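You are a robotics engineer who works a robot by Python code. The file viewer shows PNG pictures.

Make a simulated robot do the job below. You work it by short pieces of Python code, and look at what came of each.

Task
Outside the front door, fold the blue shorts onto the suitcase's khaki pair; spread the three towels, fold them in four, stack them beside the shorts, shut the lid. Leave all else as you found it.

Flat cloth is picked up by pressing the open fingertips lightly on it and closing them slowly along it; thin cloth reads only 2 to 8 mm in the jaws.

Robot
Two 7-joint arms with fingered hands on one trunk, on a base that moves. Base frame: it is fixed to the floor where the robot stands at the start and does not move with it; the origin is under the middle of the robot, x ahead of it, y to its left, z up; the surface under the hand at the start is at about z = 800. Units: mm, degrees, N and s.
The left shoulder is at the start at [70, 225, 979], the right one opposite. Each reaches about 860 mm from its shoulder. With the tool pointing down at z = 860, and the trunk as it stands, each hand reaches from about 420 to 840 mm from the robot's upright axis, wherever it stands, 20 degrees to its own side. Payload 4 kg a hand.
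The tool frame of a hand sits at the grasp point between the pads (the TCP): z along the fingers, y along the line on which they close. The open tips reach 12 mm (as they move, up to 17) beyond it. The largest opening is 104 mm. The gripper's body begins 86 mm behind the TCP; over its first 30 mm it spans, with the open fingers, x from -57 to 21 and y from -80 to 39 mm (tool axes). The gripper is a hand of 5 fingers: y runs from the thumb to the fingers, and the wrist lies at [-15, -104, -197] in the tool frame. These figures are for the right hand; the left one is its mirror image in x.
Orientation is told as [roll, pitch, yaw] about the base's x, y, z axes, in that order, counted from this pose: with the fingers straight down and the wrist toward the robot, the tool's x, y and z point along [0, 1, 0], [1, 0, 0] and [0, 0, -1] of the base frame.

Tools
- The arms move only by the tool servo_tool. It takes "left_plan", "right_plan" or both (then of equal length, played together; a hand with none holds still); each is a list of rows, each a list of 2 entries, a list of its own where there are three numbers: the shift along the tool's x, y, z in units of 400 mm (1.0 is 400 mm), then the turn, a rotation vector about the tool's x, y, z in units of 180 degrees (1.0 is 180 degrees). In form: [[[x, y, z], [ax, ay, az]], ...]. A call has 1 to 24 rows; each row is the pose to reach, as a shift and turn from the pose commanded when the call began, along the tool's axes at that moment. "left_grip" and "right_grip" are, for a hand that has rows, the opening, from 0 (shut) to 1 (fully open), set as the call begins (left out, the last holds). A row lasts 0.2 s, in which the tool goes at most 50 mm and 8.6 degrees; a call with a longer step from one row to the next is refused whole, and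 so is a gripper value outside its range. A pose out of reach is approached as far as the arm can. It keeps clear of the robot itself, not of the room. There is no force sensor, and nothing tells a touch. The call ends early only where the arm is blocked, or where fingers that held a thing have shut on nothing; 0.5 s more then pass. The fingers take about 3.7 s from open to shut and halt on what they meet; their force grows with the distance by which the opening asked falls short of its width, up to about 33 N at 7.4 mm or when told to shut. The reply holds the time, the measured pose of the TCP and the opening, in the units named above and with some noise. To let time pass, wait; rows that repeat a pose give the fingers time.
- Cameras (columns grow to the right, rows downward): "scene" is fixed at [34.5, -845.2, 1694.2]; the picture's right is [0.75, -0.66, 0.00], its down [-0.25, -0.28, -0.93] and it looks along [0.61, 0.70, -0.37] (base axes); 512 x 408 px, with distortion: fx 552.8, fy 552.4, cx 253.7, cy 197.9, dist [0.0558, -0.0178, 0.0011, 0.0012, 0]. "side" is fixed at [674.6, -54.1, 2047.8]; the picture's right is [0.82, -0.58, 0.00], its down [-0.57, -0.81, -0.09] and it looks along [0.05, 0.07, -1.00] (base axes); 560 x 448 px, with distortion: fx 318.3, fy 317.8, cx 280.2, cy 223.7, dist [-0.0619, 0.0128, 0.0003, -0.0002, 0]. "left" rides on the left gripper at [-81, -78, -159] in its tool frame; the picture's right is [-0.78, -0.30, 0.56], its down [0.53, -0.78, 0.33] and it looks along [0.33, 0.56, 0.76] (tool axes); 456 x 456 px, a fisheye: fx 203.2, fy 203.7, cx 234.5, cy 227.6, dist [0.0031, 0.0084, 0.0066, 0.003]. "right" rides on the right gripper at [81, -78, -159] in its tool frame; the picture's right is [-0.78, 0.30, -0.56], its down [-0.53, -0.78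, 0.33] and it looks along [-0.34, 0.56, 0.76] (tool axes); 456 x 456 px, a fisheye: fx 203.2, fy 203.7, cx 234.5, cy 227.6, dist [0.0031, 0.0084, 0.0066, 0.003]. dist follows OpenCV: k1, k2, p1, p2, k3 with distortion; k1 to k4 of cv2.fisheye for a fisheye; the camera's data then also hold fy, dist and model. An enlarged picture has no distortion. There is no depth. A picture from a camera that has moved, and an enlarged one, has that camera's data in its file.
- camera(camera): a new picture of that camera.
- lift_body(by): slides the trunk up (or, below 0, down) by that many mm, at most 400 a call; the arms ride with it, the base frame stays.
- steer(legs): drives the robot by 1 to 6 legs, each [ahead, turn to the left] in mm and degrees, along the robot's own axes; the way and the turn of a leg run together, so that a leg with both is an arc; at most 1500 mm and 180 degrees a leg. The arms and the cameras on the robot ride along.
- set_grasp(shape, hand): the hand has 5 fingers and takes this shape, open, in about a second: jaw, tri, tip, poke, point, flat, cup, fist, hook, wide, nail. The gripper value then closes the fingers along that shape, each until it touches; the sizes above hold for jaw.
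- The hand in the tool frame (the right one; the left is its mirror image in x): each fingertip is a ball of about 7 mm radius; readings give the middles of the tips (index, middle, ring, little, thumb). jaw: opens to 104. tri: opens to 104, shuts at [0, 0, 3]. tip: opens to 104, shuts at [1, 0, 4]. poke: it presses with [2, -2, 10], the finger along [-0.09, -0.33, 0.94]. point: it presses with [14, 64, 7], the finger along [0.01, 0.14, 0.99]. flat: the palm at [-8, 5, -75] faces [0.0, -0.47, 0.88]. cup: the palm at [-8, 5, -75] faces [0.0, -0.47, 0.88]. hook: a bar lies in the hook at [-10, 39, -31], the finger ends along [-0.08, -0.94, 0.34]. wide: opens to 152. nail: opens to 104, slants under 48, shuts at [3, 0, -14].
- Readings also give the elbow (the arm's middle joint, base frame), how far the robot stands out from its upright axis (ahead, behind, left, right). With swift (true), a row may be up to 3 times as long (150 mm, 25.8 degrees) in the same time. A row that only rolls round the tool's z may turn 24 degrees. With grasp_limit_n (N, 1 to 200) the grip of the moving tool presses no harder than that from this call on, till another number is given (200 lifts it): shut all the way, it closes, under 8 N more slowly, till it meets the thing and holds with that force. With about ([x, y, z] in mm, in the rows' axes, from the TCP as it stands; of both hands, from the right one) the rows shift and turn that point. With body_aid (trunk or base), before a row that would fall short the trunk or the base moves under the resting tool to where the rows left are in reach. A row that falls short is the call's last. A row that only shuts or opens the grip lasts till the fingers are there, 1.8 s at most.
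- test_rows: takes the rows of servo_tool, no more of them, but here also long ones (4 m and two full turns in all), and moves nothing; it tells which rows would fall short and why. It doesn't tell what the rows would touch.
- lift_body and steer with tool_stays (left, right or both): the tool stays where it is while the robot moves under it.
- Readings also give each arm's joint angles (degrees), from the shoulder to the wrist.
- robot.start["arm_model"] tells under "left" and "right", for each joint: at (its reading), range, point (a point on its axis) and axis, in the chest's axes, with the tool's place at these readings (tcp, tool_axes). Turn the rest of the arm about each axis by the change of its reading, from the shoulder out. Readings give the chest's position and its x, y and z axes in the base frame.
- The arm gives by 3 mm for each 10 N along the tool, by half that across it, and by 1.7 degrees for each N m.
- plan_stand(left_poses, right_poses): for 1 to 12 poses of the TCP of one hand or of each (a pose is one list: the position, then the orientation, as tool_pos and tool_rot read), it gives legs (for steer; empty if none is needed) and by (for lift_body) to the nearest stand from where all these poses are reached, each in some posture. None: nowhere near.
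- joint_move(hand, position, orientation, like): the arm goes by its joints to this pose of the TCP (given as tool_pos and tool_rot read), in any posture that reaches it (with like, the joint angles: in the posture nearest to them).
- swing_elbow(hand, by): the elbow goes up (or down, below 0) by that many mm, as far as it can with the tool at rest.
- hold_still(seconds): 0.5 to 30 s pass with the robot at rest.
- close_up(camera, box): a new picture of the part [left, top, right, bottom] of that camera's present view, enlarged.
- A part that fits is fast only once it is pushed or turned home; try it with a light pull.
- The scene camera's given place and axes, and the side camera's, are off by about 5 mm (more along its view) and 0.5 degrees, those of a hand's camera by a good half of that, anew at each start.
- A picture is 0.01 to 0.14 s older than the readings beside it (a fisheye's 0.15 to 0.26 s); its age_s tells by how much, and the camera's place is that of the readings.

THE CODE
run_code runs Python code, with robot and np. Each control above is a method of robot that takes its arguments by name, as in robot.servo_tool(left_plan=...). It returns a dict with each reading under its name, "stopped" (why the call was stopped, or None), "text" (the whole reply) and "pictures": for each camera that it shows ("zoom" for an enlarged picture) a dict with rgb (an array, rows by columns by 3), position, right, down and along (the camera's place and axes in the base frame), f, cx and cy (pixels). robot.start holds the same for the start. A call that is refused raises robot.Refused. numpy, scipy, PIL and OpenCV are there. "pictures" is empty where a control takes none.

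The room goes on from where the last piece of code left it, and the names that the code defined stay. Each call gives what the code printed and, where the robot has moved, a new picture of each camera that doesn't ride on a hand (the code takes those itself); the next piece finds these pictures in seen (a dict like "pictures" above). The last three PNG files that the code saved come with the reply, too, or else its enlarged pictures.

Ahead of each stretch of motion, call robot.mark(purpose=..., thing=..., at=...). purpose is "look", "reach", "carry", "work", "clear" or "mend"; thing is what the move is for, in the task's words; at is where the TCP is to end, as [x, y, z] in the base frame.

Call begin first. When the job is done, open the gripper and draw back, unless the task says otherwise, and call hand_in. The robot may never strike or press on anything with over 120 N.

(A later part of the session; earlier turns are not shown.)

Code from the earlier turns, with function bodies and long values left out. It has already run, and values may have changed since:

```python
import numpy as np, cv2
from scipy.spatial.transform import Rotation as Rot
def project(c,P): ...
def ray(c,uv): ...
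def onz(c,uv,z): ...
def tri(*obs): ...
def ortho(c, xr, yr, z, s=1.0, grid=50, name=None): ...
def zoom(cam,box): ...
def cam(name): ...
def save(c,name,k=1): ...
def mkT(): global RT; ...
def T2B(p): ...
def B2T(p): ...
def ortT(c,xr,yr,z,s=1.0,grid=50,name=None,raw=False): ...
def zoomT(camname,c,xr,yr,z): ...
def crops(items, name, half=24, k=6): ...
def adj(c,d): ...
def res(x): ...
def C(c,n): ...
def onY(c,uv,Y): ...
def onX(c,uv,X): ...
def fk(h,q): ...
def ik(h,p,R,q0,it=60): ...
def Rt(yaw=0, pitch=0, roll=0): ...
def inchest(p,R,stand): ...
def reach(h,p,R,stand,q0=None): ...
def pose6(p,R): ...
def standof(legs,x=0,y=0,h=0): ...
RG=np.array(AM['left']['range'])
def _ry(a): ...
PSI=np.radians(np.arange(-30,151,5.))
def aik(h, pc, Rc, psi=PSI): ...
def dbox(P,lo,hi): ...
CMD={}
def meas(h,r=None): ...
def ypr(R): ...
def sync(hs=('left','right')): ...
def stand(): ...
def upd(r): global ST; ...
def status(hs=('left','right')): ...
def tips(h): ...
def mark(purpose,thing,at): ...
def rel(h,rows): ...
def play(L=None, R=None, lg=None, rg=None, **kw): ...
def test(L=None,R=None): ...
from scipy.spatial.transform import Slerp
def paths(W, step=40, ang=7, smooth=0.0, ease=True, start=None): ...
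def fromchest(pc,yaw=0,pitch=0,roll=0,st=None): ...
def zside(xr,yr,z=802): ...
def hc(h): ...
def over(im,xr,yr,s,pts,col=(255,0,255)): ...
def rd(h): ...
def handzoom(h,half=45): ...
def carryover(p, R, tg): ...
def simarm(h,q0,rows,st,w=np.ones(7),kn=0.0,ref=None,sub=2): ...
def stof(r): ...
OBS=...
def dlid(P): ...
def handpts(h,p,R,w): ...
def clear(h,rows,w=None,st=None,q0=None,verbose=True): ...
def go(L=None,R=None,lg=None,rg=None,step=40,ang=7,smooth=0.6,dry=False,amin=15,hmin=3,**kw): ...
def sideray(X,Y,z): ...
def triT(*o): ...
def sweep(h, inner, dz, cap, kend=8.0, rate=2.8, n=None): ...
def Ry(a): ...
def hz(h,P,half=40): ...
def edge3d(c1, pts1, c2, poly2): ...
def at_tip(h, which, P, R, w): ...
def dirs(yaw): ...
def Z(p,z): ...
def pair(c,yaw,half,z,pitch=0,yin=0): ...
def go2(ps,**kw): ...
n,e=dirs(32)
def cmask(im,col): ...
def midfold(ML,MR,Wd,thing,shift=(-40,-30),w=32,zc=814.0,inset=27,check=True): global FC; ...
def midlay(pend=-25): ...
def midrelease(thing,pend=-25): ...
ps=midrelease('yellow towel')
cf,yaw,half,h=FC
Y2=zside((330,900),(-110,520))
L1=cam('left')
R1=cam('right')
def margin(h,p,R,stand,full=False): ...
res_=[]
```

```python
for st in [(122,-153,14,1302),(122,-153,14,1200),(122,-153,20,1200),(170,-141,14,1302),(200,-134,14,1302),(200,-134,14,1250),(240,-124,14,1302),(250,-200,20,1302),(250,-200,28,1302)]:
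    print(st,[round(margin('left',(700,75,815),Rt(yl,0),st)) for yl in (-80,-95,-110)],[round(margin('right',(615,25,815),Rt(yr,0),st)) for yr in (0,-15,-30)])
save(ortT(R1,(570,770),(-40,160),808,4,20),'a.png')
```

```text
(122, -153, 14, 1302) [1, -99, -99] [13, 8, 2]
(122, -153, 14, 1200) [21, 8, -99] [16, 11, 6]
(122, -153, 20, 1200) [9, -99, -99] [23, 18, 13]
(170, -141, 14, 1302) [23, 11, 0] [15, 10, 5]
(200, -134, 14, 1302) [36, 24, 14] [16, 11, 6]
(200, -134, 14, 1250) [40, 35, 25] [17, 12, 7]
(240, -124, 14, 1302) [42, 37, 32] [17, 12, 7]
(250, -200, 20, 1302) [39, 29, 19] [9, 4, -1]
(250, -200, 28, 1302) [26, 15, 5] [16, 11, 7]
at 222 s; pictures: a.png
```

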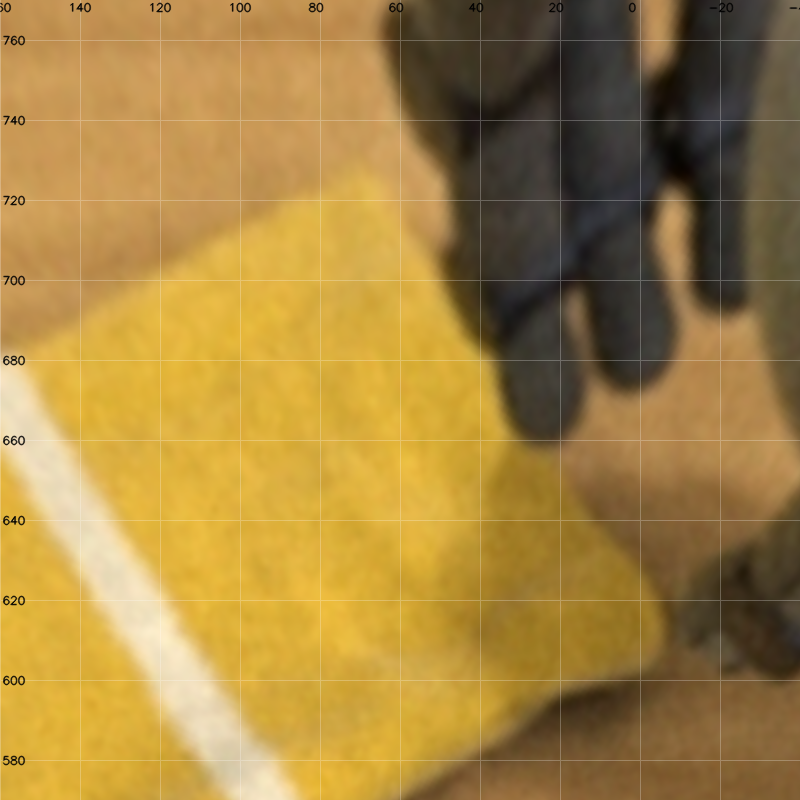

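```python
res_=[]
for X in (200,250,290):
  for Y in (-150,-200,-250):
    for hd in (-35,-25,-15):
      for zc in (1250,1330):
        st=(X,Y,hd,zc)
        P=[('left',(850,-502,1240),Rt(-30,-15)),('right',(850,-602,1240),Rt(35,10)),('left',(625,-502,1030),Rt(-30,0)),('right',(625,-602,1030),Rt(35,15)),('left',(805,-502,830),Rt(-25,5)),('right',(815,-602,830),Rt(45,12))]
        m=[round(margin(*p,st)) for p in P]; res_.append((min(m),st,m))
for r_ in sorted(res_,reverse=True)[:8]: print(r_)
st=sorted(res_,reverse=True)[0][1]
for p in P: print(margin(*p,st,full=True))
```

```text
(7, (290, -250, -25, 1330), [33, 12, 16, 7, 19, 10])
(4, (290, -250, -15, 1330), [19, 6, 6, 4, 5, 11])
(2, (290, -200, -25, 1330), [24, 12, 9, 10, 9, 2])
(2, (290, -200, -25, 1250), [23, 10, 8, 2, 14, 11])
(1, (250, -250, -15, 1330), [19, 12, 9, 7, 1, 11])
(0, (290, -150, -25, 1250), [14, 0, 1, 10, 3, 8])
(-2, (290, -200, -15, 1250), [9, 12, -2, 1, -1, 11])
(-3, (290, -250, -25, 1250), [32, 12, 15, -3, 23, 11])
(32.8, {'q': [101.0, 23.0, -90.0, 100.0, 50.0, -77.0, 77.0], 'psi': 95, 'ok': [25.0, 150.0], 'E': [772.0, -106.0, 1389.0], 'd': 443, 'cm': 188, 'rm': 198})
(12.1, {'q': [80.0, 8.0, -33.0, 56.0, 58.0, -101.0, -27.0], 'psi': 35, 'ok': [10.0, 140.0], 'E': [540.0, -652.0, 1287.0], 'd': 583, 'cm': 187, 'rm': 36})
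(15.7, {'q': [73.0, 6.0, -95.0, 113.0, 35.0, -98.0, 100.0], 'psi': 80, 'ok': [25.0, 120.0], 'E': [740.0, -197.0, 1231.0], 'd': 387, 'cm': 72, 'rm': 182})
(6.6, {'q': [26.0, 24.0, -18.0, 115.0, 49.0, -108.0, -22.0], 'psi': 30, 'ok': [30.0, 30.0], 'E': [341.0, -666.0, 1067.0], 'd': 379, 'cm': 146, 'rm': 24})
(19.0, {'q': [55.0, 9.0, -91.0, 67.0, 27.0, -61.0, 77.0], 'psi': 75, 'ok': [15.0, 130.0], 'E': [706.0, -161.0, 1142.0], 'd': 556, 'cm': 138, 'rm': 146})
(10.0, {'q': [46.0, 1.0, -24.0, 36.0, 40.0, -68.0, -63.0], 'psi': 20, 'ok': [0.0, 135.0], 'E': [488.0, -588.0, 1116.0], 'd': 621, 'cm': 105, 'rm': 34})
at 222 s; pictures: none, as the robot has not moved
```

```python
def stripposes(Ec,a,hw,yl=-12,yr=62,top=808.0,wl=37,wr=32):
    n,e=dirs(a); Ec=np.array([*Ec,0.]); P=lambda s,l,z:Z(Ec+s*n-l*e,z); dz=top-800
    RL=Rt(a+yl,np.degrees(np.arcsin((dz-1.3)/(wl+15)))); RR=Rt(a+yr,-np.degrees(np.arcsin((dz+1.3)/(wr+15))))
    pl=at_tip('left','thumb',P(-42,hw-18,top+7-1.5),RL,wl); pr=at_tip('right','thumb',P(-46,-hw-9.5,807-1.2),RR,wr)
    return (pl,RL),(pr,RR)
mark('reach','yellow towel',(700,70,815))
upd(robot.steer(legs=[[90,0]],tool_stays='right')); sync(); status()
(pl,RL),(pr,RR)=stripposes((667.5,30.5),-57.5,70); print(pl,pr)
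go(L=[(pl+[0,10,65],RL),(pl+[0,0,30],RL)],R=[(pr+[0,0,65],RR),(pr+[0,0,30],RR)],lg=37,rg=32,step=[35,15]); status()
L1=cam('left'); R1=cam('right')
xr,yr=(570,770),(-40,160)
save(np.hstack([over(ortT(c,xr,yr,808,3,20),xr,yr,3,list(tips('left'))+list(tips('right'))) for c in (L1,R1)]),'a.png')
test([(pl,RL)],[(pr,RR)])
```

```text
t 224.4 stand [210.7, -131.3, 13.9, 1303.6]
  left [476.5, 349.7, 909.9] [32.3, 0.1, 0.1] err [0.0, 0.0, 0.0] w 29.1 elbow [158.0, 427.0, 1288.0] q [-17, 90, -27, 127, 13, -49, 94]
  right [589.5, 14.6, 910.4] [32.2, 0.1, -0.3] err [0.0, 0.0, 0.0] w 30.4 elbow [590.0, -352.0, 1098.0] q [50, 18, -89, 114, 14, -85, 76]
[697.95463504  69.34947971 813.12499378] [598.10715393  28.34144598 813.3906834 ]
left arm clearance (52, 'box', 0) hand (61, 'table', 17) joint margin 17 j 4 end elbow [406.0, 280.0, 1091.0]
right arm clearance (84, 'front', 17) hand (59, 'table', 17) joint margin 13 j 6 end elbow [537.0, -297.0, 1046.0]
t 228.4 stand [210.5, -131.6, 14.0, 1303.6]
  left [698.4, 69.8, 843.3] [-69.4, 7.4, 0.1] err [0.4, 0.5, 0.2] w 36.9 elbow [404.0, 278.0, 1089.0] q [44, 25, -60, 77, 70, -64, -47]
  right [597.9, 28.6, 843.1] [4.5, -11.4, -0.1] err [-0.2, 0.3, -0.3] w 30.1 elbow [534.0, -297.0, 1044.0] q [38, 6, -93, 96, -10, -98, 100]
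every row is in reach
left fingertips at the last pose, as now bent (base frame): [[662.0, 236.0, 807.0], [676.0, 245.0, 807.0], [690.0, 255.0, 811.0], [703.0, 261.0, 823.0], [636.0, 280.0, 814.0]]
right fingertips at the last pose, as now bent (base frame): [[586.0, 206.0, 814.0], [592.0, 190.0, 814.0], [597.0, 175.0, 818.0], [602.0, 160.0, 830.0], [545.0, 184.0, 805.0]]
at 228 s; pictures: scene, side, a.png
```

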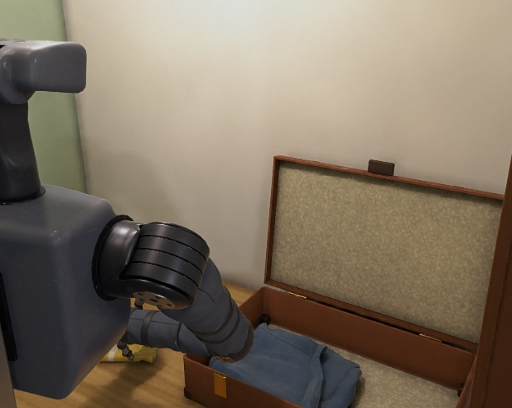

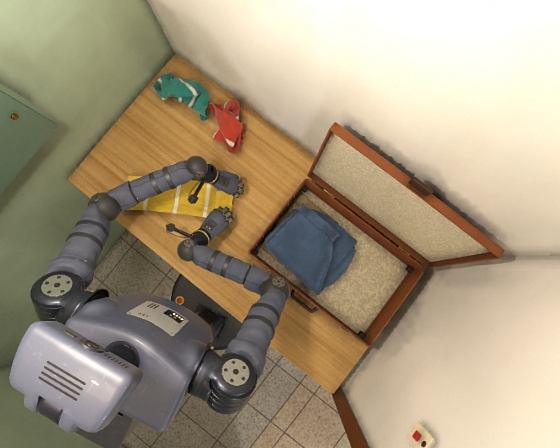

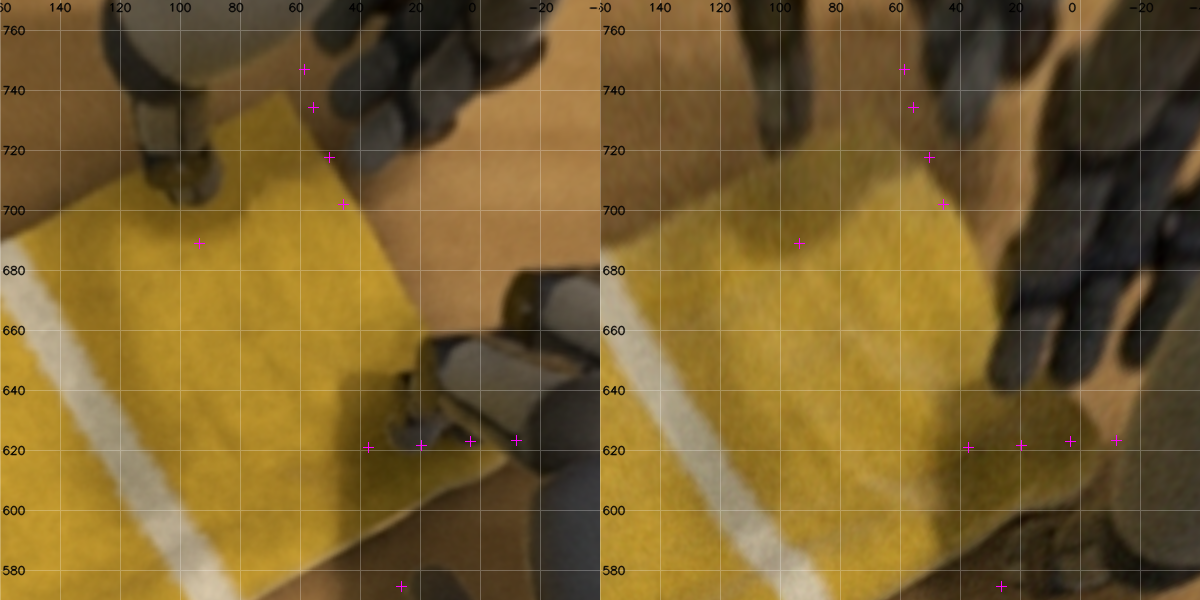

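```python
n,e=dirs(-57.5); pl2=pl+9*n-2*e; pr2=pr+4*n-8*e
go(L=[(pl2+[0,0,14],RL),(pl2,RL)],R=[(pr2+[0,0,14],RR),(pr2,RR)],step=[10,6]); print(rd('left')); print(rd('right')); print(tips('left')[:,2].round(1),tips('right')[:,2].round(1))
z1=np.hstack([handzoom('left',60)['rgb'],handzoom('right',60)['rgb']])
save(z1,'a.png',1.1)
```

```text
left arm clearance (167, 'table', 5) hand (31, 'table', 5) joint margin 45 j 2 end elbow [411.0, 261.0, 1081.0]
right arm clearance (70, 'cleft', 5) hand (29, 'table', 5) joint margin 18 j 6 end elbow [529.0, -296.0, 1040.0]
l cmdz 813.1 err [-0.3, -0.7, 2.2] rot [-0.2, 0.2, -0.1] w 36.9 tipz [3.3, 4.2, -0.2, -11.6, 3.0] tipy [24.3, 25.7, -25.4]
r cmdz 813.4 err [-0.9, 0.4, 3.4] rot [0.1, 0.0, -0.1] w 30.7 tipz [3.8, 3.5, -0.1, -11.9, 3.0] tipy [23.4, 22.7, -23.0]
[809.  808.  812.3 823.7 815.5] [817.7 817.8 821.5 833.4 809.4]
at 230 s; pictures: scene, side, a.png
```

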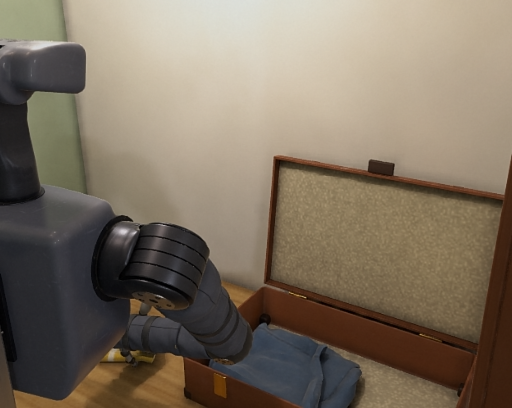

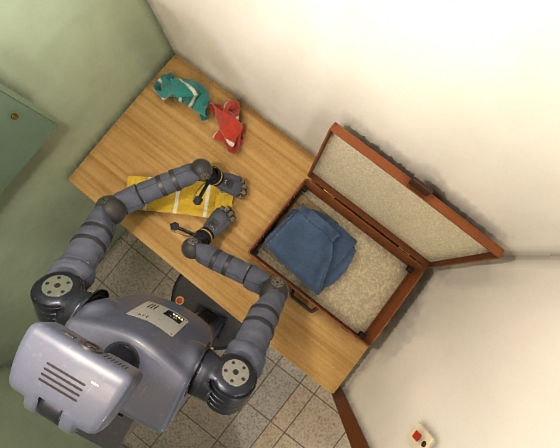

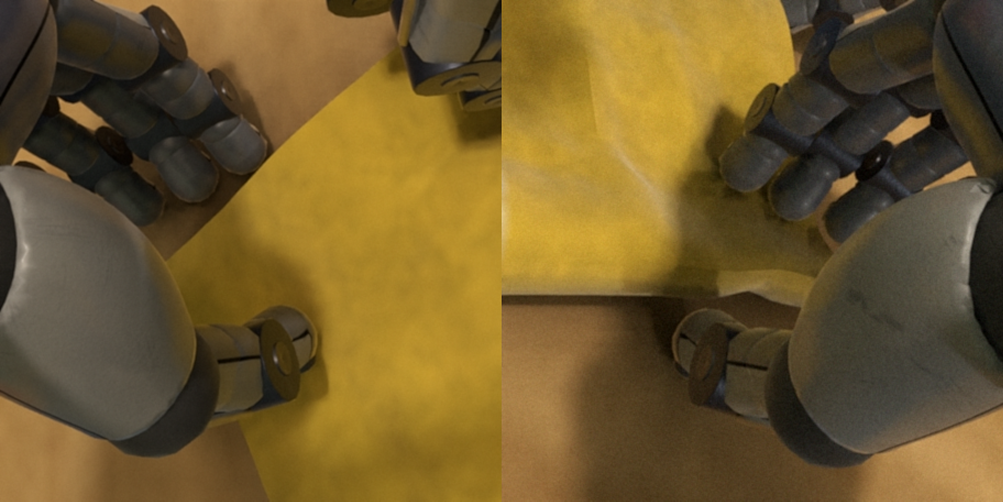

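```python
mark('work','yellow towel',pr2)
Lr=sweep('left','thumb',7.5,18,n=9); Rr=[(p+[0,0,1],R) for p,R in sweep('right','fingers',9.5,20,n=9)]
test(Lr,Rr); play(L=Lr,R=Rr,lg=0,rg=0); print(rd('left')); print(rd('right'))
z1=np.hstack([handzoom('left',60)['rgb'],handzoom('right',60)['rgb']]); save(z1,'a.png',1.1)
(p1,Ra),(p2,Rb)=CMD['left'],CMD['right']
mark('carry','yellow towel',(815,-602,830))
go(L=[(p1+[0,0,16],Ra),(p1-45*n+[0,0,120],Rt(-72,0))],R=[(p2+[0,0,16],Rb),(p2-45*n+2*e+[0,0,128],Rt(0,-15))],step=[8,20]); print(rd('left')); print(rd('right'))
save(np.hstack([hz('left',meas('right')[0]-[0,0,30],70)['rgb'],hz('right',meas('left')[0]-[0,0,30],70)['rgb']]),'b.png',1.3)
save(np.hstack([cam('left')['rgb'],cam('right')['rgb']]),'c.png',1.3)
```

```text
every row is in reach
left fingertips at the last pose, as now bent (base frame): [[658.0, 247.0, 803.0], [673.0, 256.0, 803.0], [687.0, 265.0, 807.0], [701.0, 270.0, 818.0], [634.0, 289.0, 820.0]]
right fingertips at the last pose, as now bent (base frame): [[608.0, 214.0, 820.0], [614.0, 198.0, 820.0], [618.0, 183.0, 824.0], [621.0, 167.0, 835.0], [569.0, 192.0, 805.0]]
l cmdz 813.9 err [0.0, -0.5, 1.1] rot [-0.1, 0.1, -0.1] w 0.0 tipz [5.4, 5.9, 0.1, -12.2, 3.5] tipy [5.5, 1.8, -12.3]
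r cmdz 816.0 err [-0.5, 0.3, 1.3] rot [-0.2, 0.0, -0.1] w 0.0 tipz [4.9, 5.5, 1.4, -13.2, 3.1] tipy [5.7, 6.3, -10.2]
left arm clearance (146, 'box', 9) hand (29, 'table', 0) joint margin 44 j 2 end elbow [368.0, 335.0, 1117.0]
right arm clearance (66, 'front', 0) hand (32, 'table', 0) joint margin 2 j 6 end elbow [542.0, -239.0, 1067.0]
l cmdz 933.9 err [-0.5, -0.3, 0.5] rot [-0.1, 0.2, -0.4] w 0.0 tipz [5.0, 4.5, 0.1, -12.2, 3.3] tipy [6.5, 2.0, -9.0]
r cmdz 944.0 err [-0.5, 0.4, 0.7] rot [-0.2, -0.2, 0.0] w 0.0 tipz [4.9, 5.5, 1.4, -13.2, 3.1] tipy [5.7, 6.3, -10.2]
at 235 s; pictures: scene, side, a.png, b.png, c.png
```

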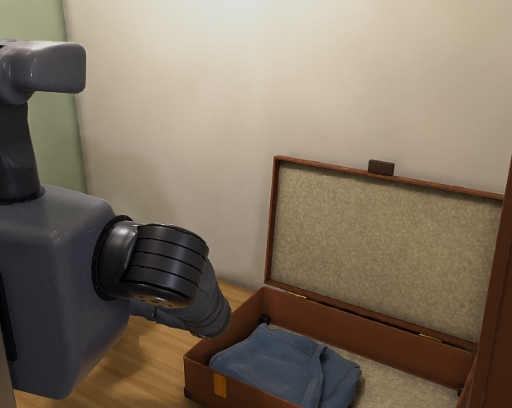

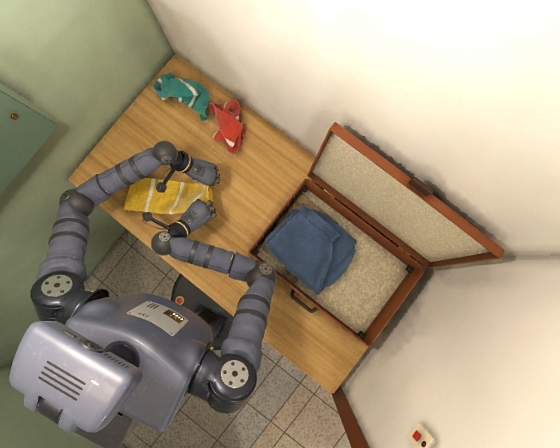

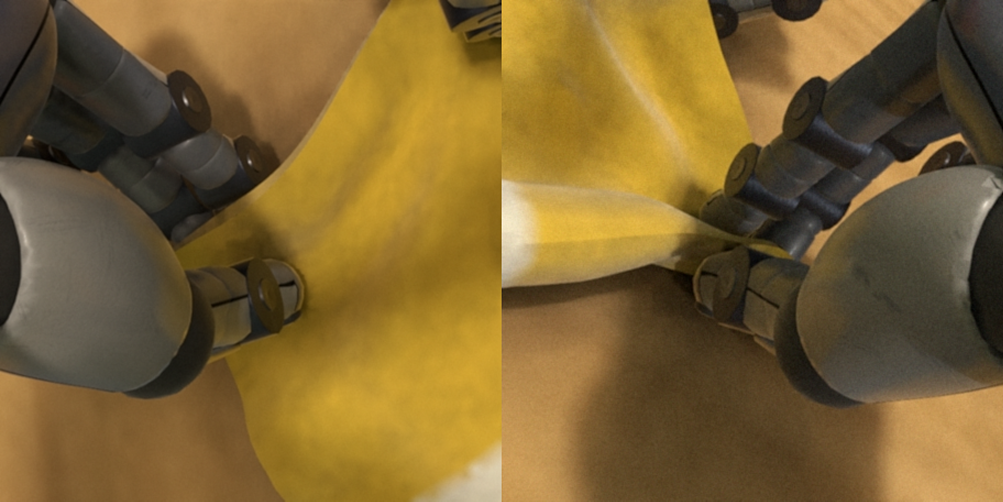

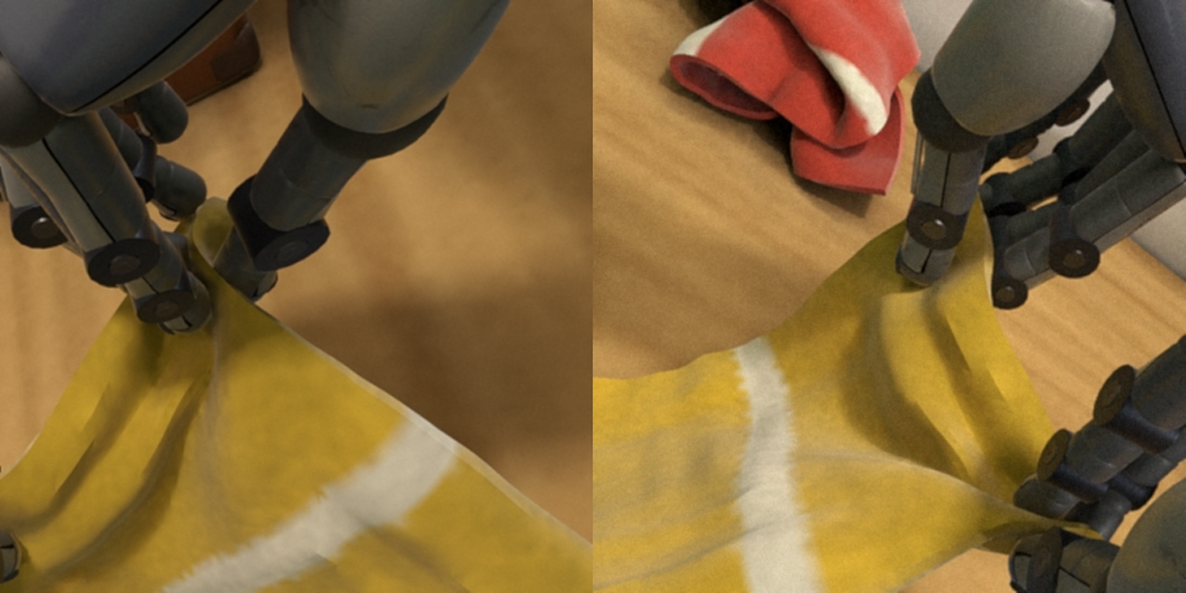

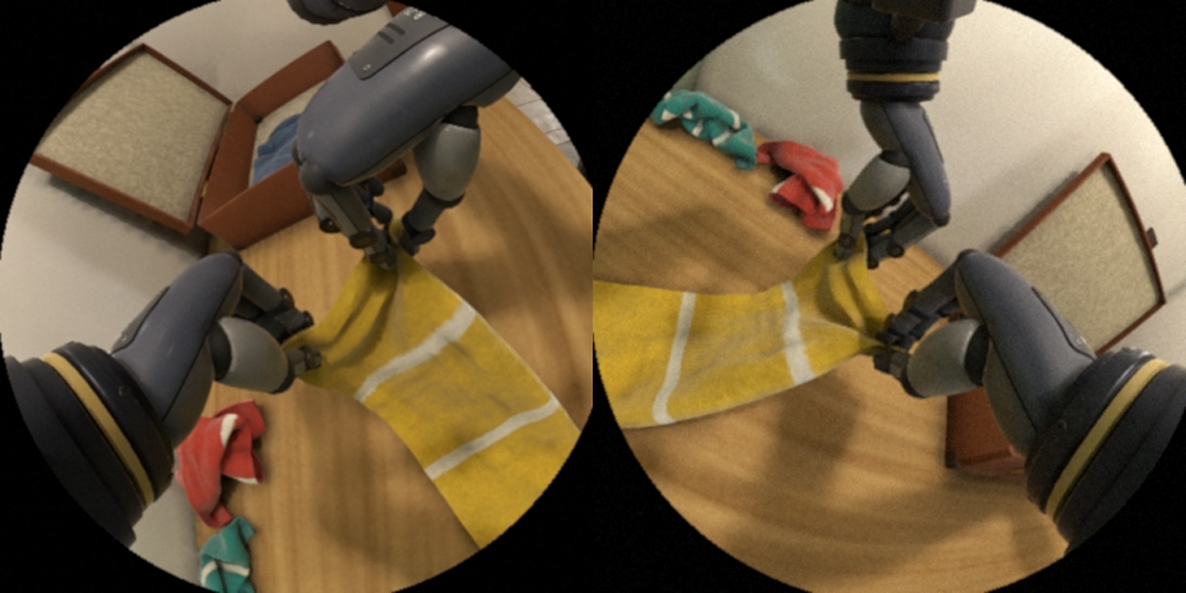

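```python
print(np.linalg.norm(CMD['left'][0]-CMD['right'][0])); status()
for hd in (-25,-30,-35):
  for d in (40,70,100):
    for zc in (1250,1300):
        st=(round(210+d*np.cos(np.radians(hd))),round(-131+d*np.sin(np.radians(hd))),hd,zc)
        P=[('left',(850,-505,1230),Rt(-50,-10)),('right',(850,-603,1230),Rt(15,-10)),('left',(635,-505,1030),Rt(-50,0)),('right',(635,-603,1030),Rt(15,0)),('left',(805,-505,830),Rt(-35,5)),('right',(820,-603,830),Rt(35,5))]
        print(st,[round(margin(*p,st)) for p in P])
```

```text
93.74264600743349
t 234.9 stand [210.1, -131.3, 14.0, 1303.2]
  left [673.7, 116.8, 934.4] [-71.6, -0.1, 0.2] err [-0.5, -0.3, 0.5] w 0.0 elbow [367.0, 338.0, 1118.0] q [44, 38, -52, 91, 83, -69, -51]
  right [595.0, 67.7, 944.7] [0.0, -15.2, -0.2] err [-0.5, 0.4, 0.7] w 0.0 elbow [542.0, -238.0, 1067.0] q [44, -4, -88, 99, -9, -113, 95]
(246, -148, -25, 1250) [16, 12, 11, 15, 2, -99]
(246, -148, -25, 1300) [17, 12, 11, 15, -6, -99]
(273, -161, -25, 1250) [19, 12, 11, 15, 7, 8]
(273, -161, -25, 1300) [21, 12, 11, 15, 3, 1]
(301, -173, -25, 1250) [22, 12, 10, 15, 10, 8]
(301, -173, -25, 1300) [23, 12, 10, 15, 7, 8]
(245, -151, -30, 1250) [25, 12, 17, 15, 12, -99]
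(245, -151, -30, 1300) [26, 12, 17, 15, 7, -99]
(271, -166, -30, 1250) [28, 12, 18, 15, 16, 1]
(271, -166, -30, 1300) [29, 12, 18, 15, 13, -99]
(297, -181, -30, 1250) [31, 12, 17, 15, 19, 8]
(297, -181, -30, 1300) [32, 12, 17, 15, 16, 5]
(243, -154, -35, 1250) [33, 3, 24, 15, 21, -99]
(243, -154, -35, 1300) [35, 9, 24, 15, 17, -99]
(267, -171, -35, 1250) [37, 12, 25, 15, 25, -99]
(267, -171, -35, 1300) [38, 12, 25, 15, 22, -99]
(292, -188, -35, 1250) [40, 12, 24, 15, 28, 5]
(292, -188, -35, 1300) [41, 12, 25, 15, 25, -99]
at 235 s; pictures: none, as the robot has not moved
```

```python
def Rx(a): return Rot.from_euler('x',a,degrees=True).as_matrix()
def Rz_(a): return Rot.from_euler('z',a,degrees=True).as_matrix()
def hh(Lp,Rp,wl=0,wr=0):
    A,ra=handpts('left',*Lp,wl); B,rb=handpts('right',*Rp,wr)
    A=np.vstack([A,Lp[0]+Lp[1]@[15,-104,-197]]); B=np.vstack([B,Rp[0]+Rp[1]@[-15,-104,-197]]); ra=np.r_[ra,52]; rb=np.r_[rb,52]
    return round((np.linalg.norm(A[:,None]-B[None],axis=2)-ra[:,None]-rb[None]).min())
print('now',hh(CMD['left'],CMD['right']))
st=(295,-178,-29,1280)
for RLc,RRc,nm in [(Rx(-12)@Rt(-15),Ry(-30)@Rt(50,12),'A'),(Rx(-12)@Rt(-20),Ry(-30)@Rt(40,8),'B'),(Rx(-10)@Rt(-25,5),Ry(-20)@Rt(40,8),'C'),(Rx(-10)@Rt(-25,10),Rt(42,8),'D'),(Rx(-15)@Rt(-25,10),Rt(50,10),'E')]:
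    print(nm,'hh',hh(((850,-505,1230),RLc),((850,-603,1230),RRc)),[(round(margin('left',(x,-505,z),RLc,st)),round(margin('right',(x,-603,z),RRc,st))) for x,z in ((850,1230),(635,1030),(810,830))])
```

```text
now 37
A hh 35 [(24, 10), (10, 10), (18, 10)]
B hh 35 [(25, 9), (12, 9), (20, 8)]
C hh 28 [(24, 9), (14, 9), (19, 9)]
D hh 8 [(22, 4), (14, 8), (19, 8)]
E hh 24 [(26, -99), (17, 8), (21, 3)]
at 235 s; pictures: none, as the robot has not moved
```

```python
RLB=Rx(-12)@Rt(-20); RRB=Ry(-30)@Rt(40,8)
CST=(295,-178,-29,1303)
hl=carryover((815,-480,1232),RLB,CST); hr=carryover((815,-578,1244),RRB,CST); print(hl[0],hr[0])
def blend(p,q,t): return (p[0]*(1-t)+q[0]*t, Slerp([0,1],Rot.from_matrix([p[1],q[1]]))(t).as_matrix())
def pairpath(L1_,R1_,N=4,lift=None):
    # rigid-looking path for the two pinches: middle moves straight, the joining line turns at an even length
    L0_,R0_=CMD['left'],CMD['right']; c0=(L0_[0]+R0_[0])/2; c1=(L1_[0]+R1_[0])/2; d0=L0_[0]-c0; d1=L1_[0]-c1; L=[];R=[]
    for i in range(1,N+1):
        t=i/N; c=c0*(1-t)+c1*t
        if lift: c[2]=c0[2]+(c1[2]-c0[2])*lift(t)
        d=d0*(1-t)+d1*t; d*=(np.linalg.norm(d0)*(1-t)+np.linalg.norm(d1)*t)/np.linalg.norm(d)
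        L.append((c+d,blend(L0_,L1_,t)[1])); R.append((c-d,blend(R0_,R1_,t)[1]))
    return L,R
L,R=pairpath(hl,hr,8,lambda t:1-(1-t)**1.7); print([hh(l,r) for l,r in zip(L,R)])
if go(L=L,R=R,step=22,ang=5,dry=True):
    go(L=L,R=R,step=22,ang=5); status()
    save(np.hstack([cam('left')['rgb'],cam('right')['rgb']]),'c.png',1.3)
```

```text
[ 796.51990113    1.99407096 1232.        ] [ 863.29884454  -69.73160588 1244.        ]
[40, 41, 41, 38, 36, 34, 34, 36]
left arm clearance (136, 'box', 4) hand (166, 'table', 0) joint margin 11 j 6 end elbow [527.0, 222.0, 1243.0]
right arm clearance (107, 'front', 0) hand (102, 'lid', 22) joint margin 2 j 6 end elbow [641.0, -445.0, 1265.0]
ok 23 rows
left arm clearance (136, 'box', 4) hand (166, 'table', 0) joint margin 11 j 6 end elbow [527.0, 222.0, 1243.0]
right arm clearance (107, 'front', 0) hand (102, 'lid', 22) joint margin 2 j 6 end elbow [641.0, -445.0, 1265.0]
t 239.9 stand [210.5, -131.6, 14.0, 1303.5]
  left [797.0, 1.3, 1233.9] [23.7, -4.3, -11.6] err [0.5, -0.7, 1.9] w 0.0 elbow [525.0, 229.0, 1255.0] q [80, 11, -56, 94, 39, -102, 73]
  right [861.2, -68.5, 1245.6] [84.5, -15.5, -19.5] err [-2.1, 1.2, 1.6] w 0.0 elbow [641.0, -445.0, 1262.0] q [79, 36, -55, 88, 84, -62, -28]
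at 240 s; pictures: scene, side, c.png
```

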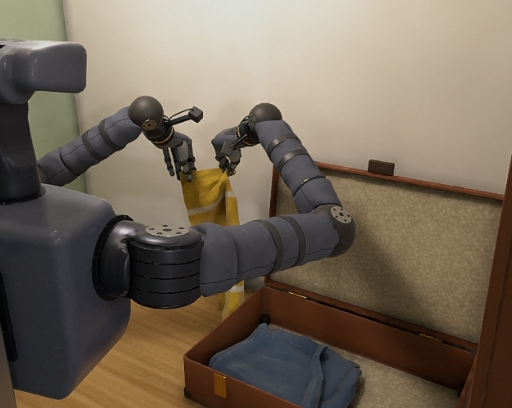

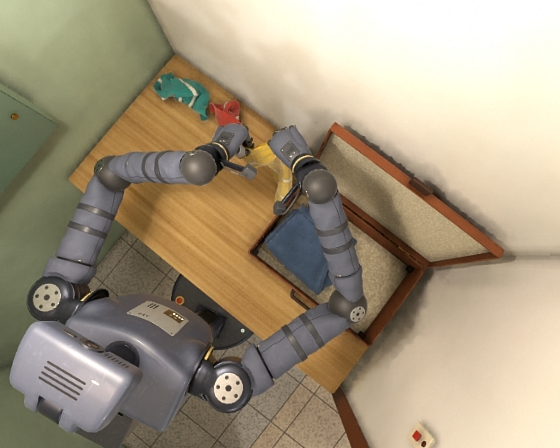

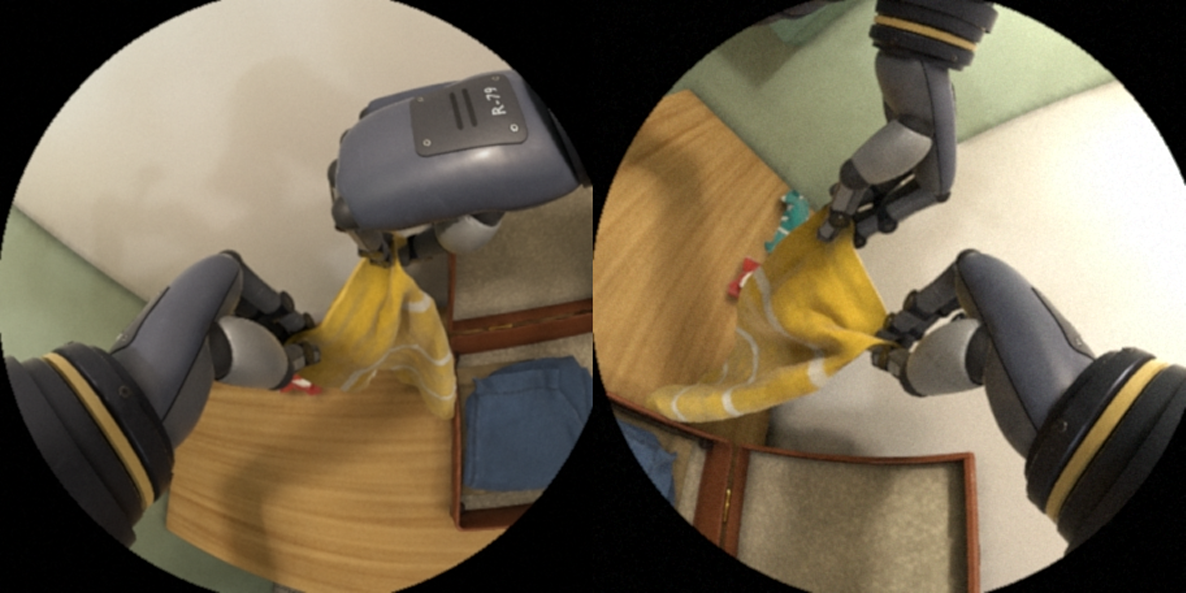

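```python
a=hz('left',(815,-40,950),70); b=hz('right',(815,-40,950),80); save(np.hstack([a['rgb'],b['rgb']]),'a.png',1.3)
save(C(zoom('scene',[160,150,280,330]),'scene'),'c.png',1.8)
ortT(zside((700,930),(-160,80),850),(700,930),(-160,80),850,3,50,'o1.png')
```

```text
at 242 s; pictures: a.png, c.png, o1.png
```

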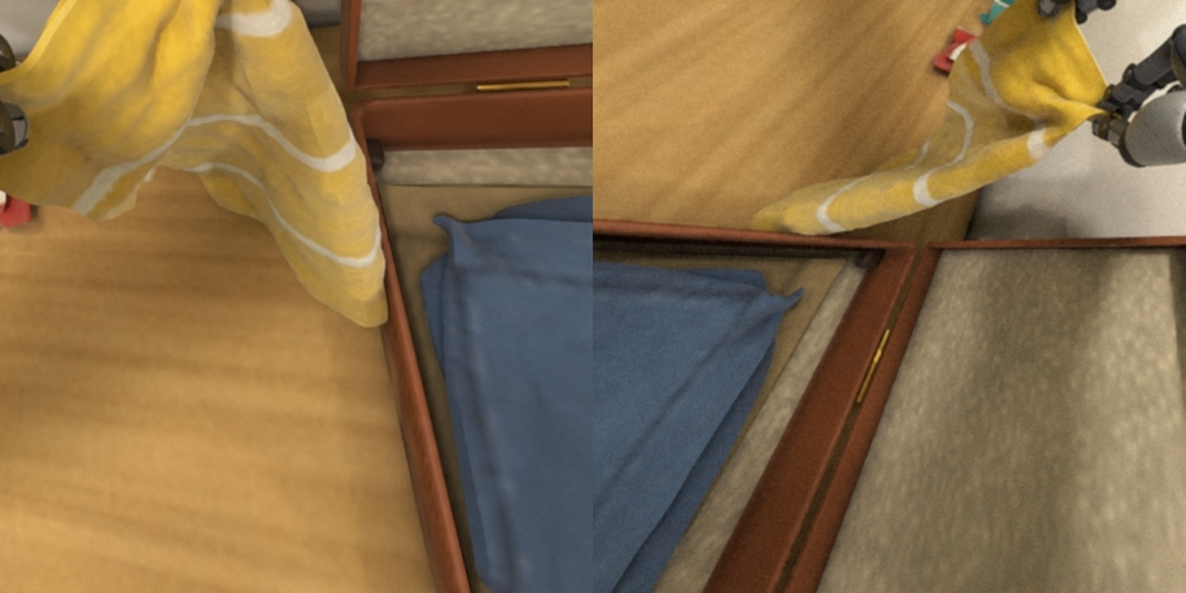

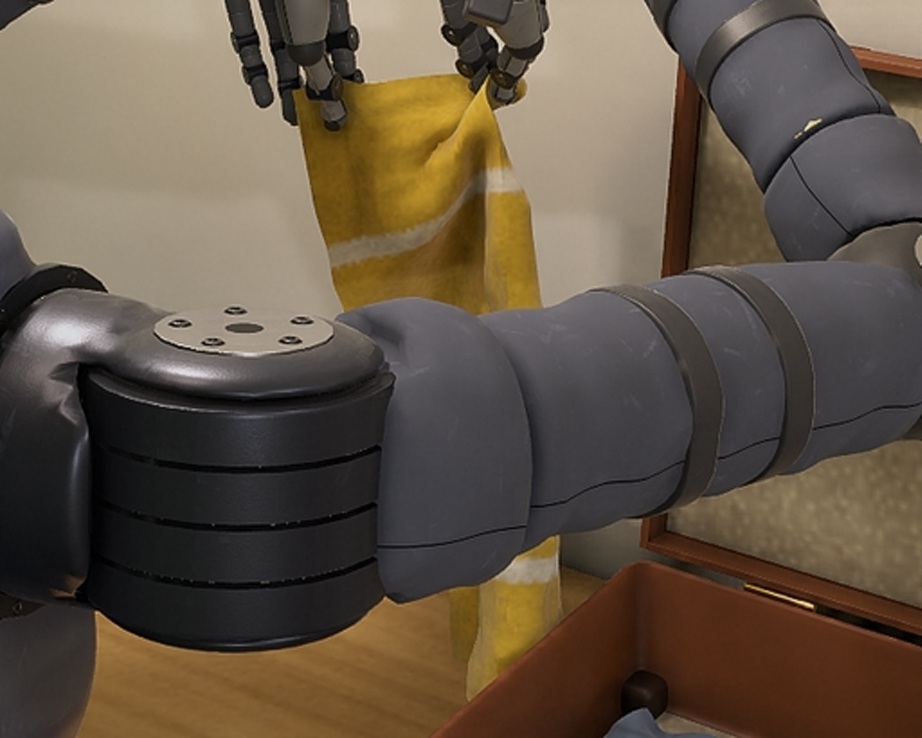

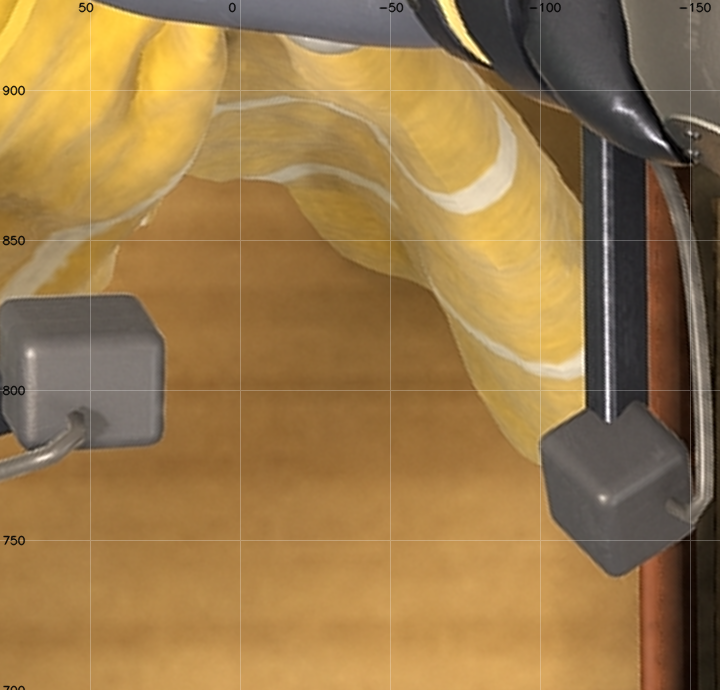

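```python
RRB=Ry(-42)@Rt(42,10)
def ufold_way(Yc,zb,Lh,xf=612,xl=885,sp=98,dzr=0):
    # Yc: middle between the pinches; zb: top of what it is laid on; Lh: hanging length under the tips
    zt=zb+10+Lh; half=sp/2
    def P(x,z,RLc,RRc,dz=dzr): return ((x,Yc+half,z),RLc),((x,Yc-half,z+dz),RRc)
    return P
P=ufold_way(-554,805,400)
way=[P(870,1240,RLB,RRB),P(860,1190,RLB,RRB),P(630,1030,RLB,Ry(-25)@Rt(42,10)),P(640,985,RLB,Ry(-15)@Rt(42,10)),P(800,835,Rx(-10)@Rt(-22,8),Ry(-5)@Rt(42,8))]
st=(295,-178,-29,1303); h0=((815,-480,1232),RLB),((815,-578,1232),RRB)
pc,Rc,_=inchest(*h0[1],st); Q,E,W,d=aik('right',pc,Rc)
rows=paths({'right':[w[1] for w in way]},20,5,0.6,start={'right':(np.array(h0[1][0],float),h0[1][1])})['right']
for i in range(4,28,3):
    print(round(np.degrees(PSI[i])),'elbow z',round(E[i][2]+1303),end=' '); clear('right',rows,0,st,Q[i])
print([hh(*w) for w in way])
```

```text
-10 elbow z 1116 right arm clearance (25, 'wallR', 33) hand (33, 'cright', 33) joint margin 6 j 6 end elbow [465.0, -516.0, 1080.0]
5 elbow z 1114 right arm clearance (25, 'wallR', 33) hand (33, 'cright', 33) joint margin 16 j 6 end elbow [455.0, -538.0, 1081.0]
20 elbow z 1126 right arm clearance (25, 'wallR', 33) hand (33, 'cright', 33) joint margin 29 j 4 end elbow [447.0, -559.0, 1087.0]
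35 elbow z 1153 right arm clearance (25, 'wallR', 33) hand (33, 'cright', 33) joint margin 29 j 4 end elbow [443.0, -579.0, 1098.0]
50 elbow z 1192 right arm clearance (-9, 'wallR', 14) hand (33, 'cright', 33) joint margin 28 j 4 end elbow [441.0, -598.0, 1114.0]
65 elbow z 1241 right arm clearance (-32, 'wallR', 13) hand (33, 'cright', 33) joint margin 28 j 4 end elbow [444.0, -613.0, 1134.0]
80 elbow z 1296 right arm clearance (-43, 'wallR', 12) hand (33, 'cright', 33) joint margin 28 j 4 end elbow [450.0, -624.0, 1157.0]
95 elbow z 1354 right arm clearance (-46, 'wallR', 13) hand (33, 'cright', 33) joint margin 28 j 4 end elbow [459.0, -629.0, 1178.0]
[38, 38, 33, 20, 12]
at 242 s; pictures: none, as the robot has not moved
```

```python
sync()
hr=carryover((815,-578,1231),RRB,CST)
go(R=[hr],step=6,ang=4)
upd(robot.lift_body(by=105)); upd(robot.swing_elbow(hand='right',by=-140)); sync(); status()
def predict(legs):
    X,Y,hd,zc=stand()
    for a_,t in legs:
        tr=np.radians(t); hr_=np.radians(hd)
        if abs(tr)<1e-6: X+=a_*np.cos(hr_); Y+=a_*np.sin(hr_)
        else: X+=a_/tr*(np.sin(hr_+tr)-np.sin(hr_)); Y-=a_/tr*(np.cos(hr_+tr)-np.cos(hr_))
        hd+=t
    return (X,Y,hd,zc)
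def drivecheck(legs):
    s0=stand(); worst={}
    for i in range(len(legs)):
        for f in np.linspace(0.1,1,10):
            s=predict(legs[:i]+[[legs[i][0]*f,legs[i][1]*f]]); Rz=Rz_(s[2]-s0[2])
            for h in CMD:
                p=Rz@(CMD[h][0]-[s0[0],s0[1],0])+[s[0],s[1],0]; R=Rz@CMD[h][1]
                a_,b_,_=clear(h,[(p,R)],st=s,verbose=False); worst[h]=min(worst.get(h,(1e9,)),(min(a_,b_),i,round(f,1)))
    print('drive ends',np.round(predict(legs)).tolist(),'clearance',worst); return min(w[0] for w in worst.values())
def drive(legs,need=15,**kw):
    if not kw and drivecheck(legs)<need: raise RuntimeError('drive not made')
    upd(robot.steer(legs=legs,**kw)); sync()
drive([[0,-43],[97,0]]); status()
save(C(zoom('scene',[280,120,512,408]),'scene'),'c.png',1.8)
save(np.hstack([cam('left')['rgb'],cam('right')['rgb']]),'a.png',1.3)
```

```text
right arm clearance (178, 'wallB', 0) hand (102, 'lid', 3) joint margin 48 j 4 end elbow [626.0, -470.0, 1235.0]
t 246.5 stand [210.5, -131.4, 14.0, 1409.0]
  left [797.7, 1.2, 1338.7] [23.6, -4.4, -11.6] err [0.0, 0.0, 0.0] w 0.0 elbow [526.0, 230.0, 1361.0] q [80, 12, -56, 94, 39, -102, 73]
  right [863.3, -70.2, 1336.7] [88.2, -20.8, -28.8] err [0.0, 0.0, 0.0] w 0.0 elbow [598.0, -281.0, 1219.0] q [51, 2, -1, 96, 45, -92, -53]
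drive ends [295.0, -179.0, -29.0, 1409.0] clearance {'left': (155, 1, np.float64(1.0)), 'right': (54, 1, np.float64(1.0))}
t 250.3 stand [302.9, -182.5, -28.8, 1408.9]
  left [823.7, -482.6, 1334.9] [-19.0, -4.0, -11.5] err [0.0, 0.0, 0.0] w 0.0 elbow [773.0, -128.0, 1361.0] q [80, 12, -56, 94, 39, -102, 73]
  right [823.4, -580.5, 1332.8] [45.3, -20.6, -28.5] err [0.0, 0.0, 0.0] w 0.0 elbow [480.0, -552.0, 1219.0] q [51, 2, -1, 96, 45, -92, -53]
at 251 s; pictures: scene, side, c.png, a.png
```

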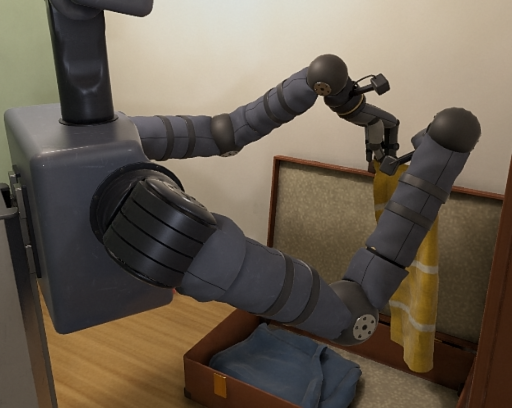

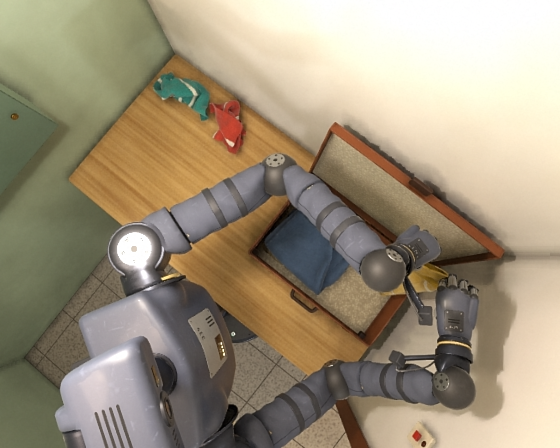

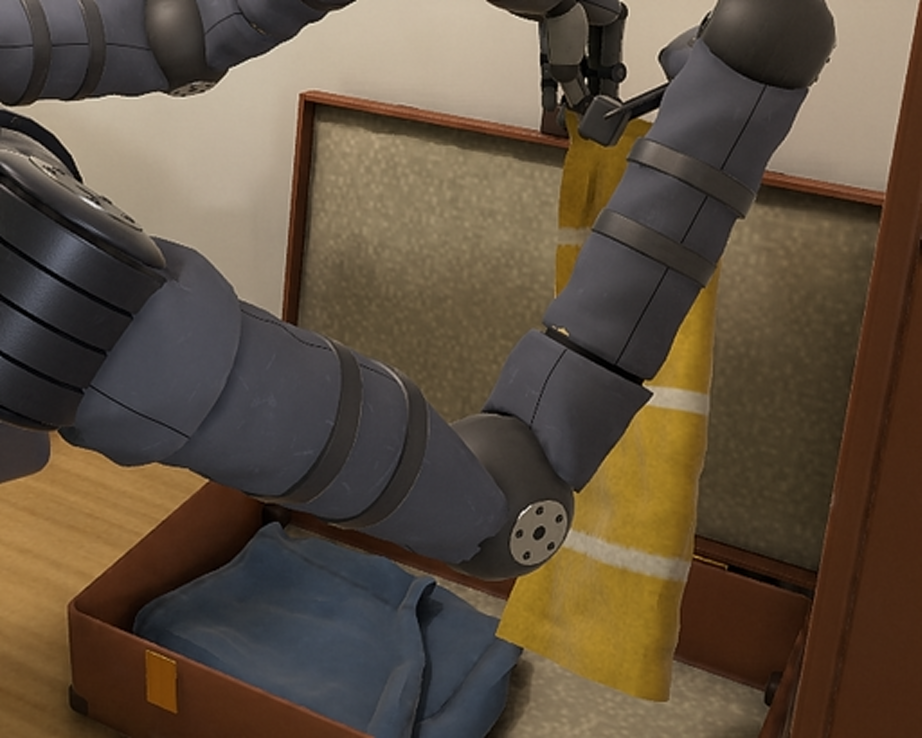

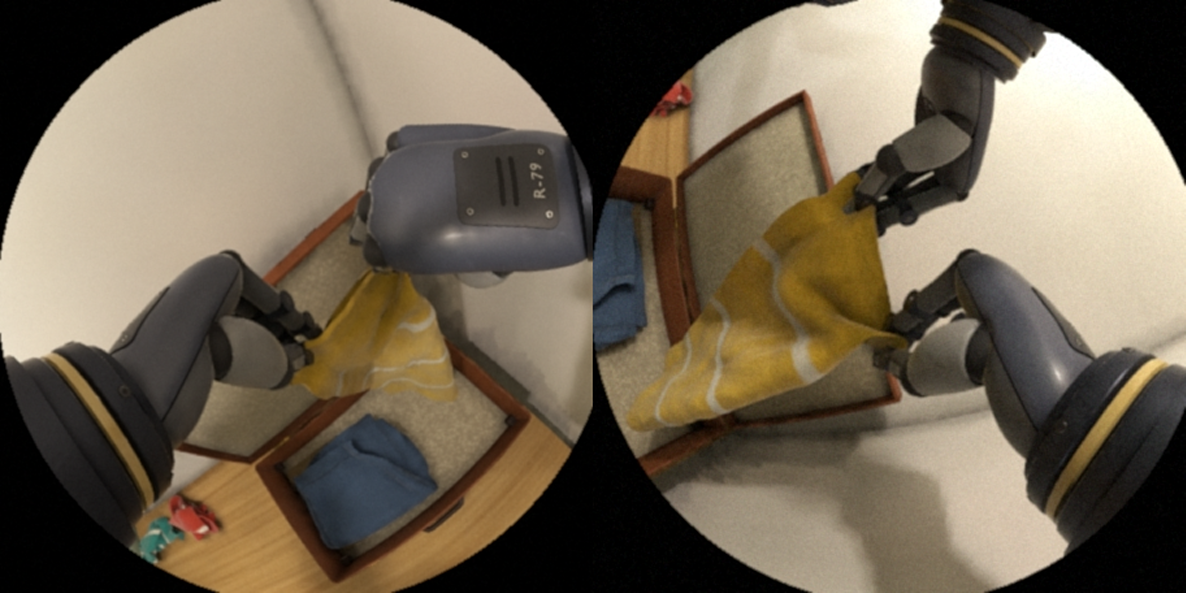

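```python
zs=C(zoom('scene',[280,120,512,408]),'scene'); L1=cam('left'); R1=cam('right')
print('right corner',triT((zs,(670/1.8,700/1.8)),(L1,(456/1.3,402/1.3)),(R1,((629-593)/1.3,425/1.3))))
print('left corner',triT((zs,(497/1.8,636/1.8)),(L1,(378/1.3,393/1.3))))
save(np.hstack([hz('left',(800,-540,930),40)['rgb'],hz('right',(800,-540,930),40)['rgb']]),'a.png',1.2)
save(ortT(L1,(560,930),(-720,-400),805,2.2,50),'b.png')
```

```text
right corner (array([ 731. , -607.5,  904.9]), array([ 9.6, 12.2,  9. ]))
left corner (array([ 868.9, -458.9,  804.4]), array([37.4, 37.4]))
at 254 s; pictures: a.png, b.png
```

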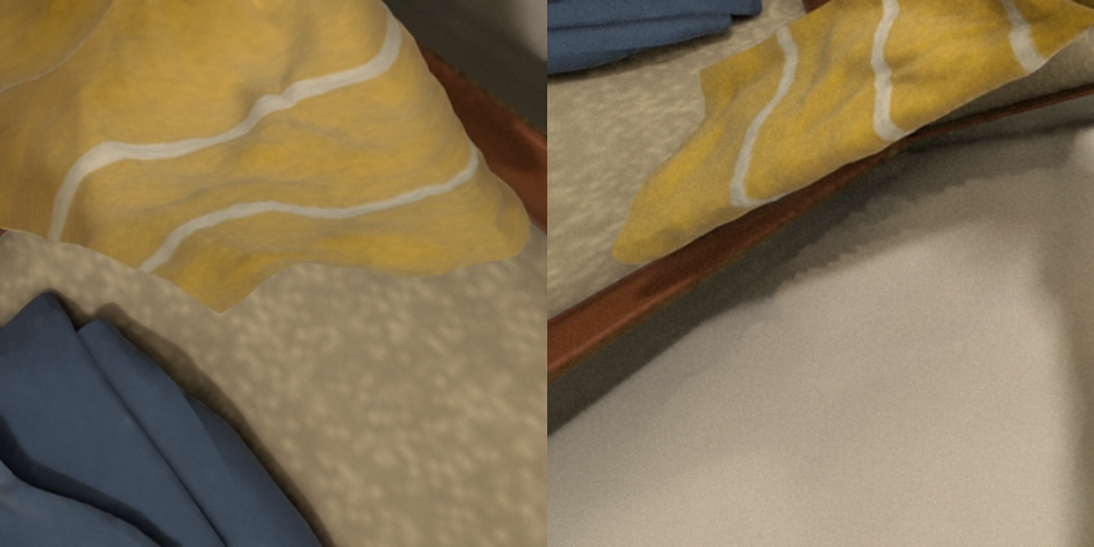

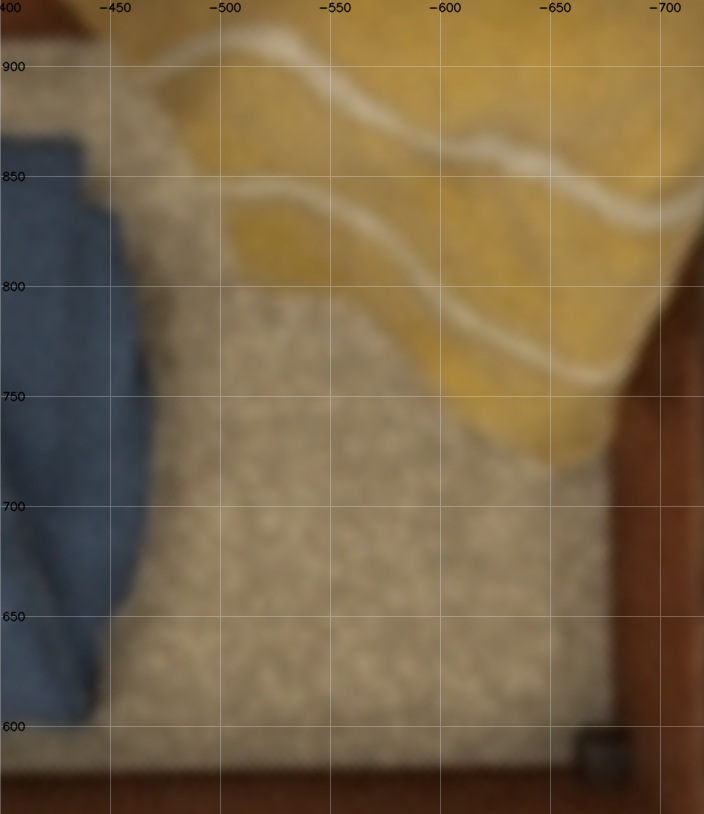

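```python
a=hz('left',(800,-540,930),40); b=hz('right',(800,-540,930),40); zs=C(zoom('scene',[280,120,512,408]),'scene')
save(np.hstack([a['rgb'],b['rgb']]),'a.png',1.2); save(zs,'c.png',1.8)
print('left corner',triT((a,(220/1.2,312/1.2)),(b,((701-547)/1.2,70/1.2)),(zs,(497/1.8,636/1.8))))
print('right corner',triT((a,(522/1.2,250/1.2)),(b,((617-547)/1.2,260/1.2)),(zs,(668/1.8,700/1.8))))
```

```text
left corner (array([ 775.7, -491.7,  880.2]), array([19.5, 15.5, 35.1]))
right corner (array([ 713.3, -629.5,  926. ]), array([2.3, 7.8, 9.9]))
at 258 s; pictures: a.png, c.png
```

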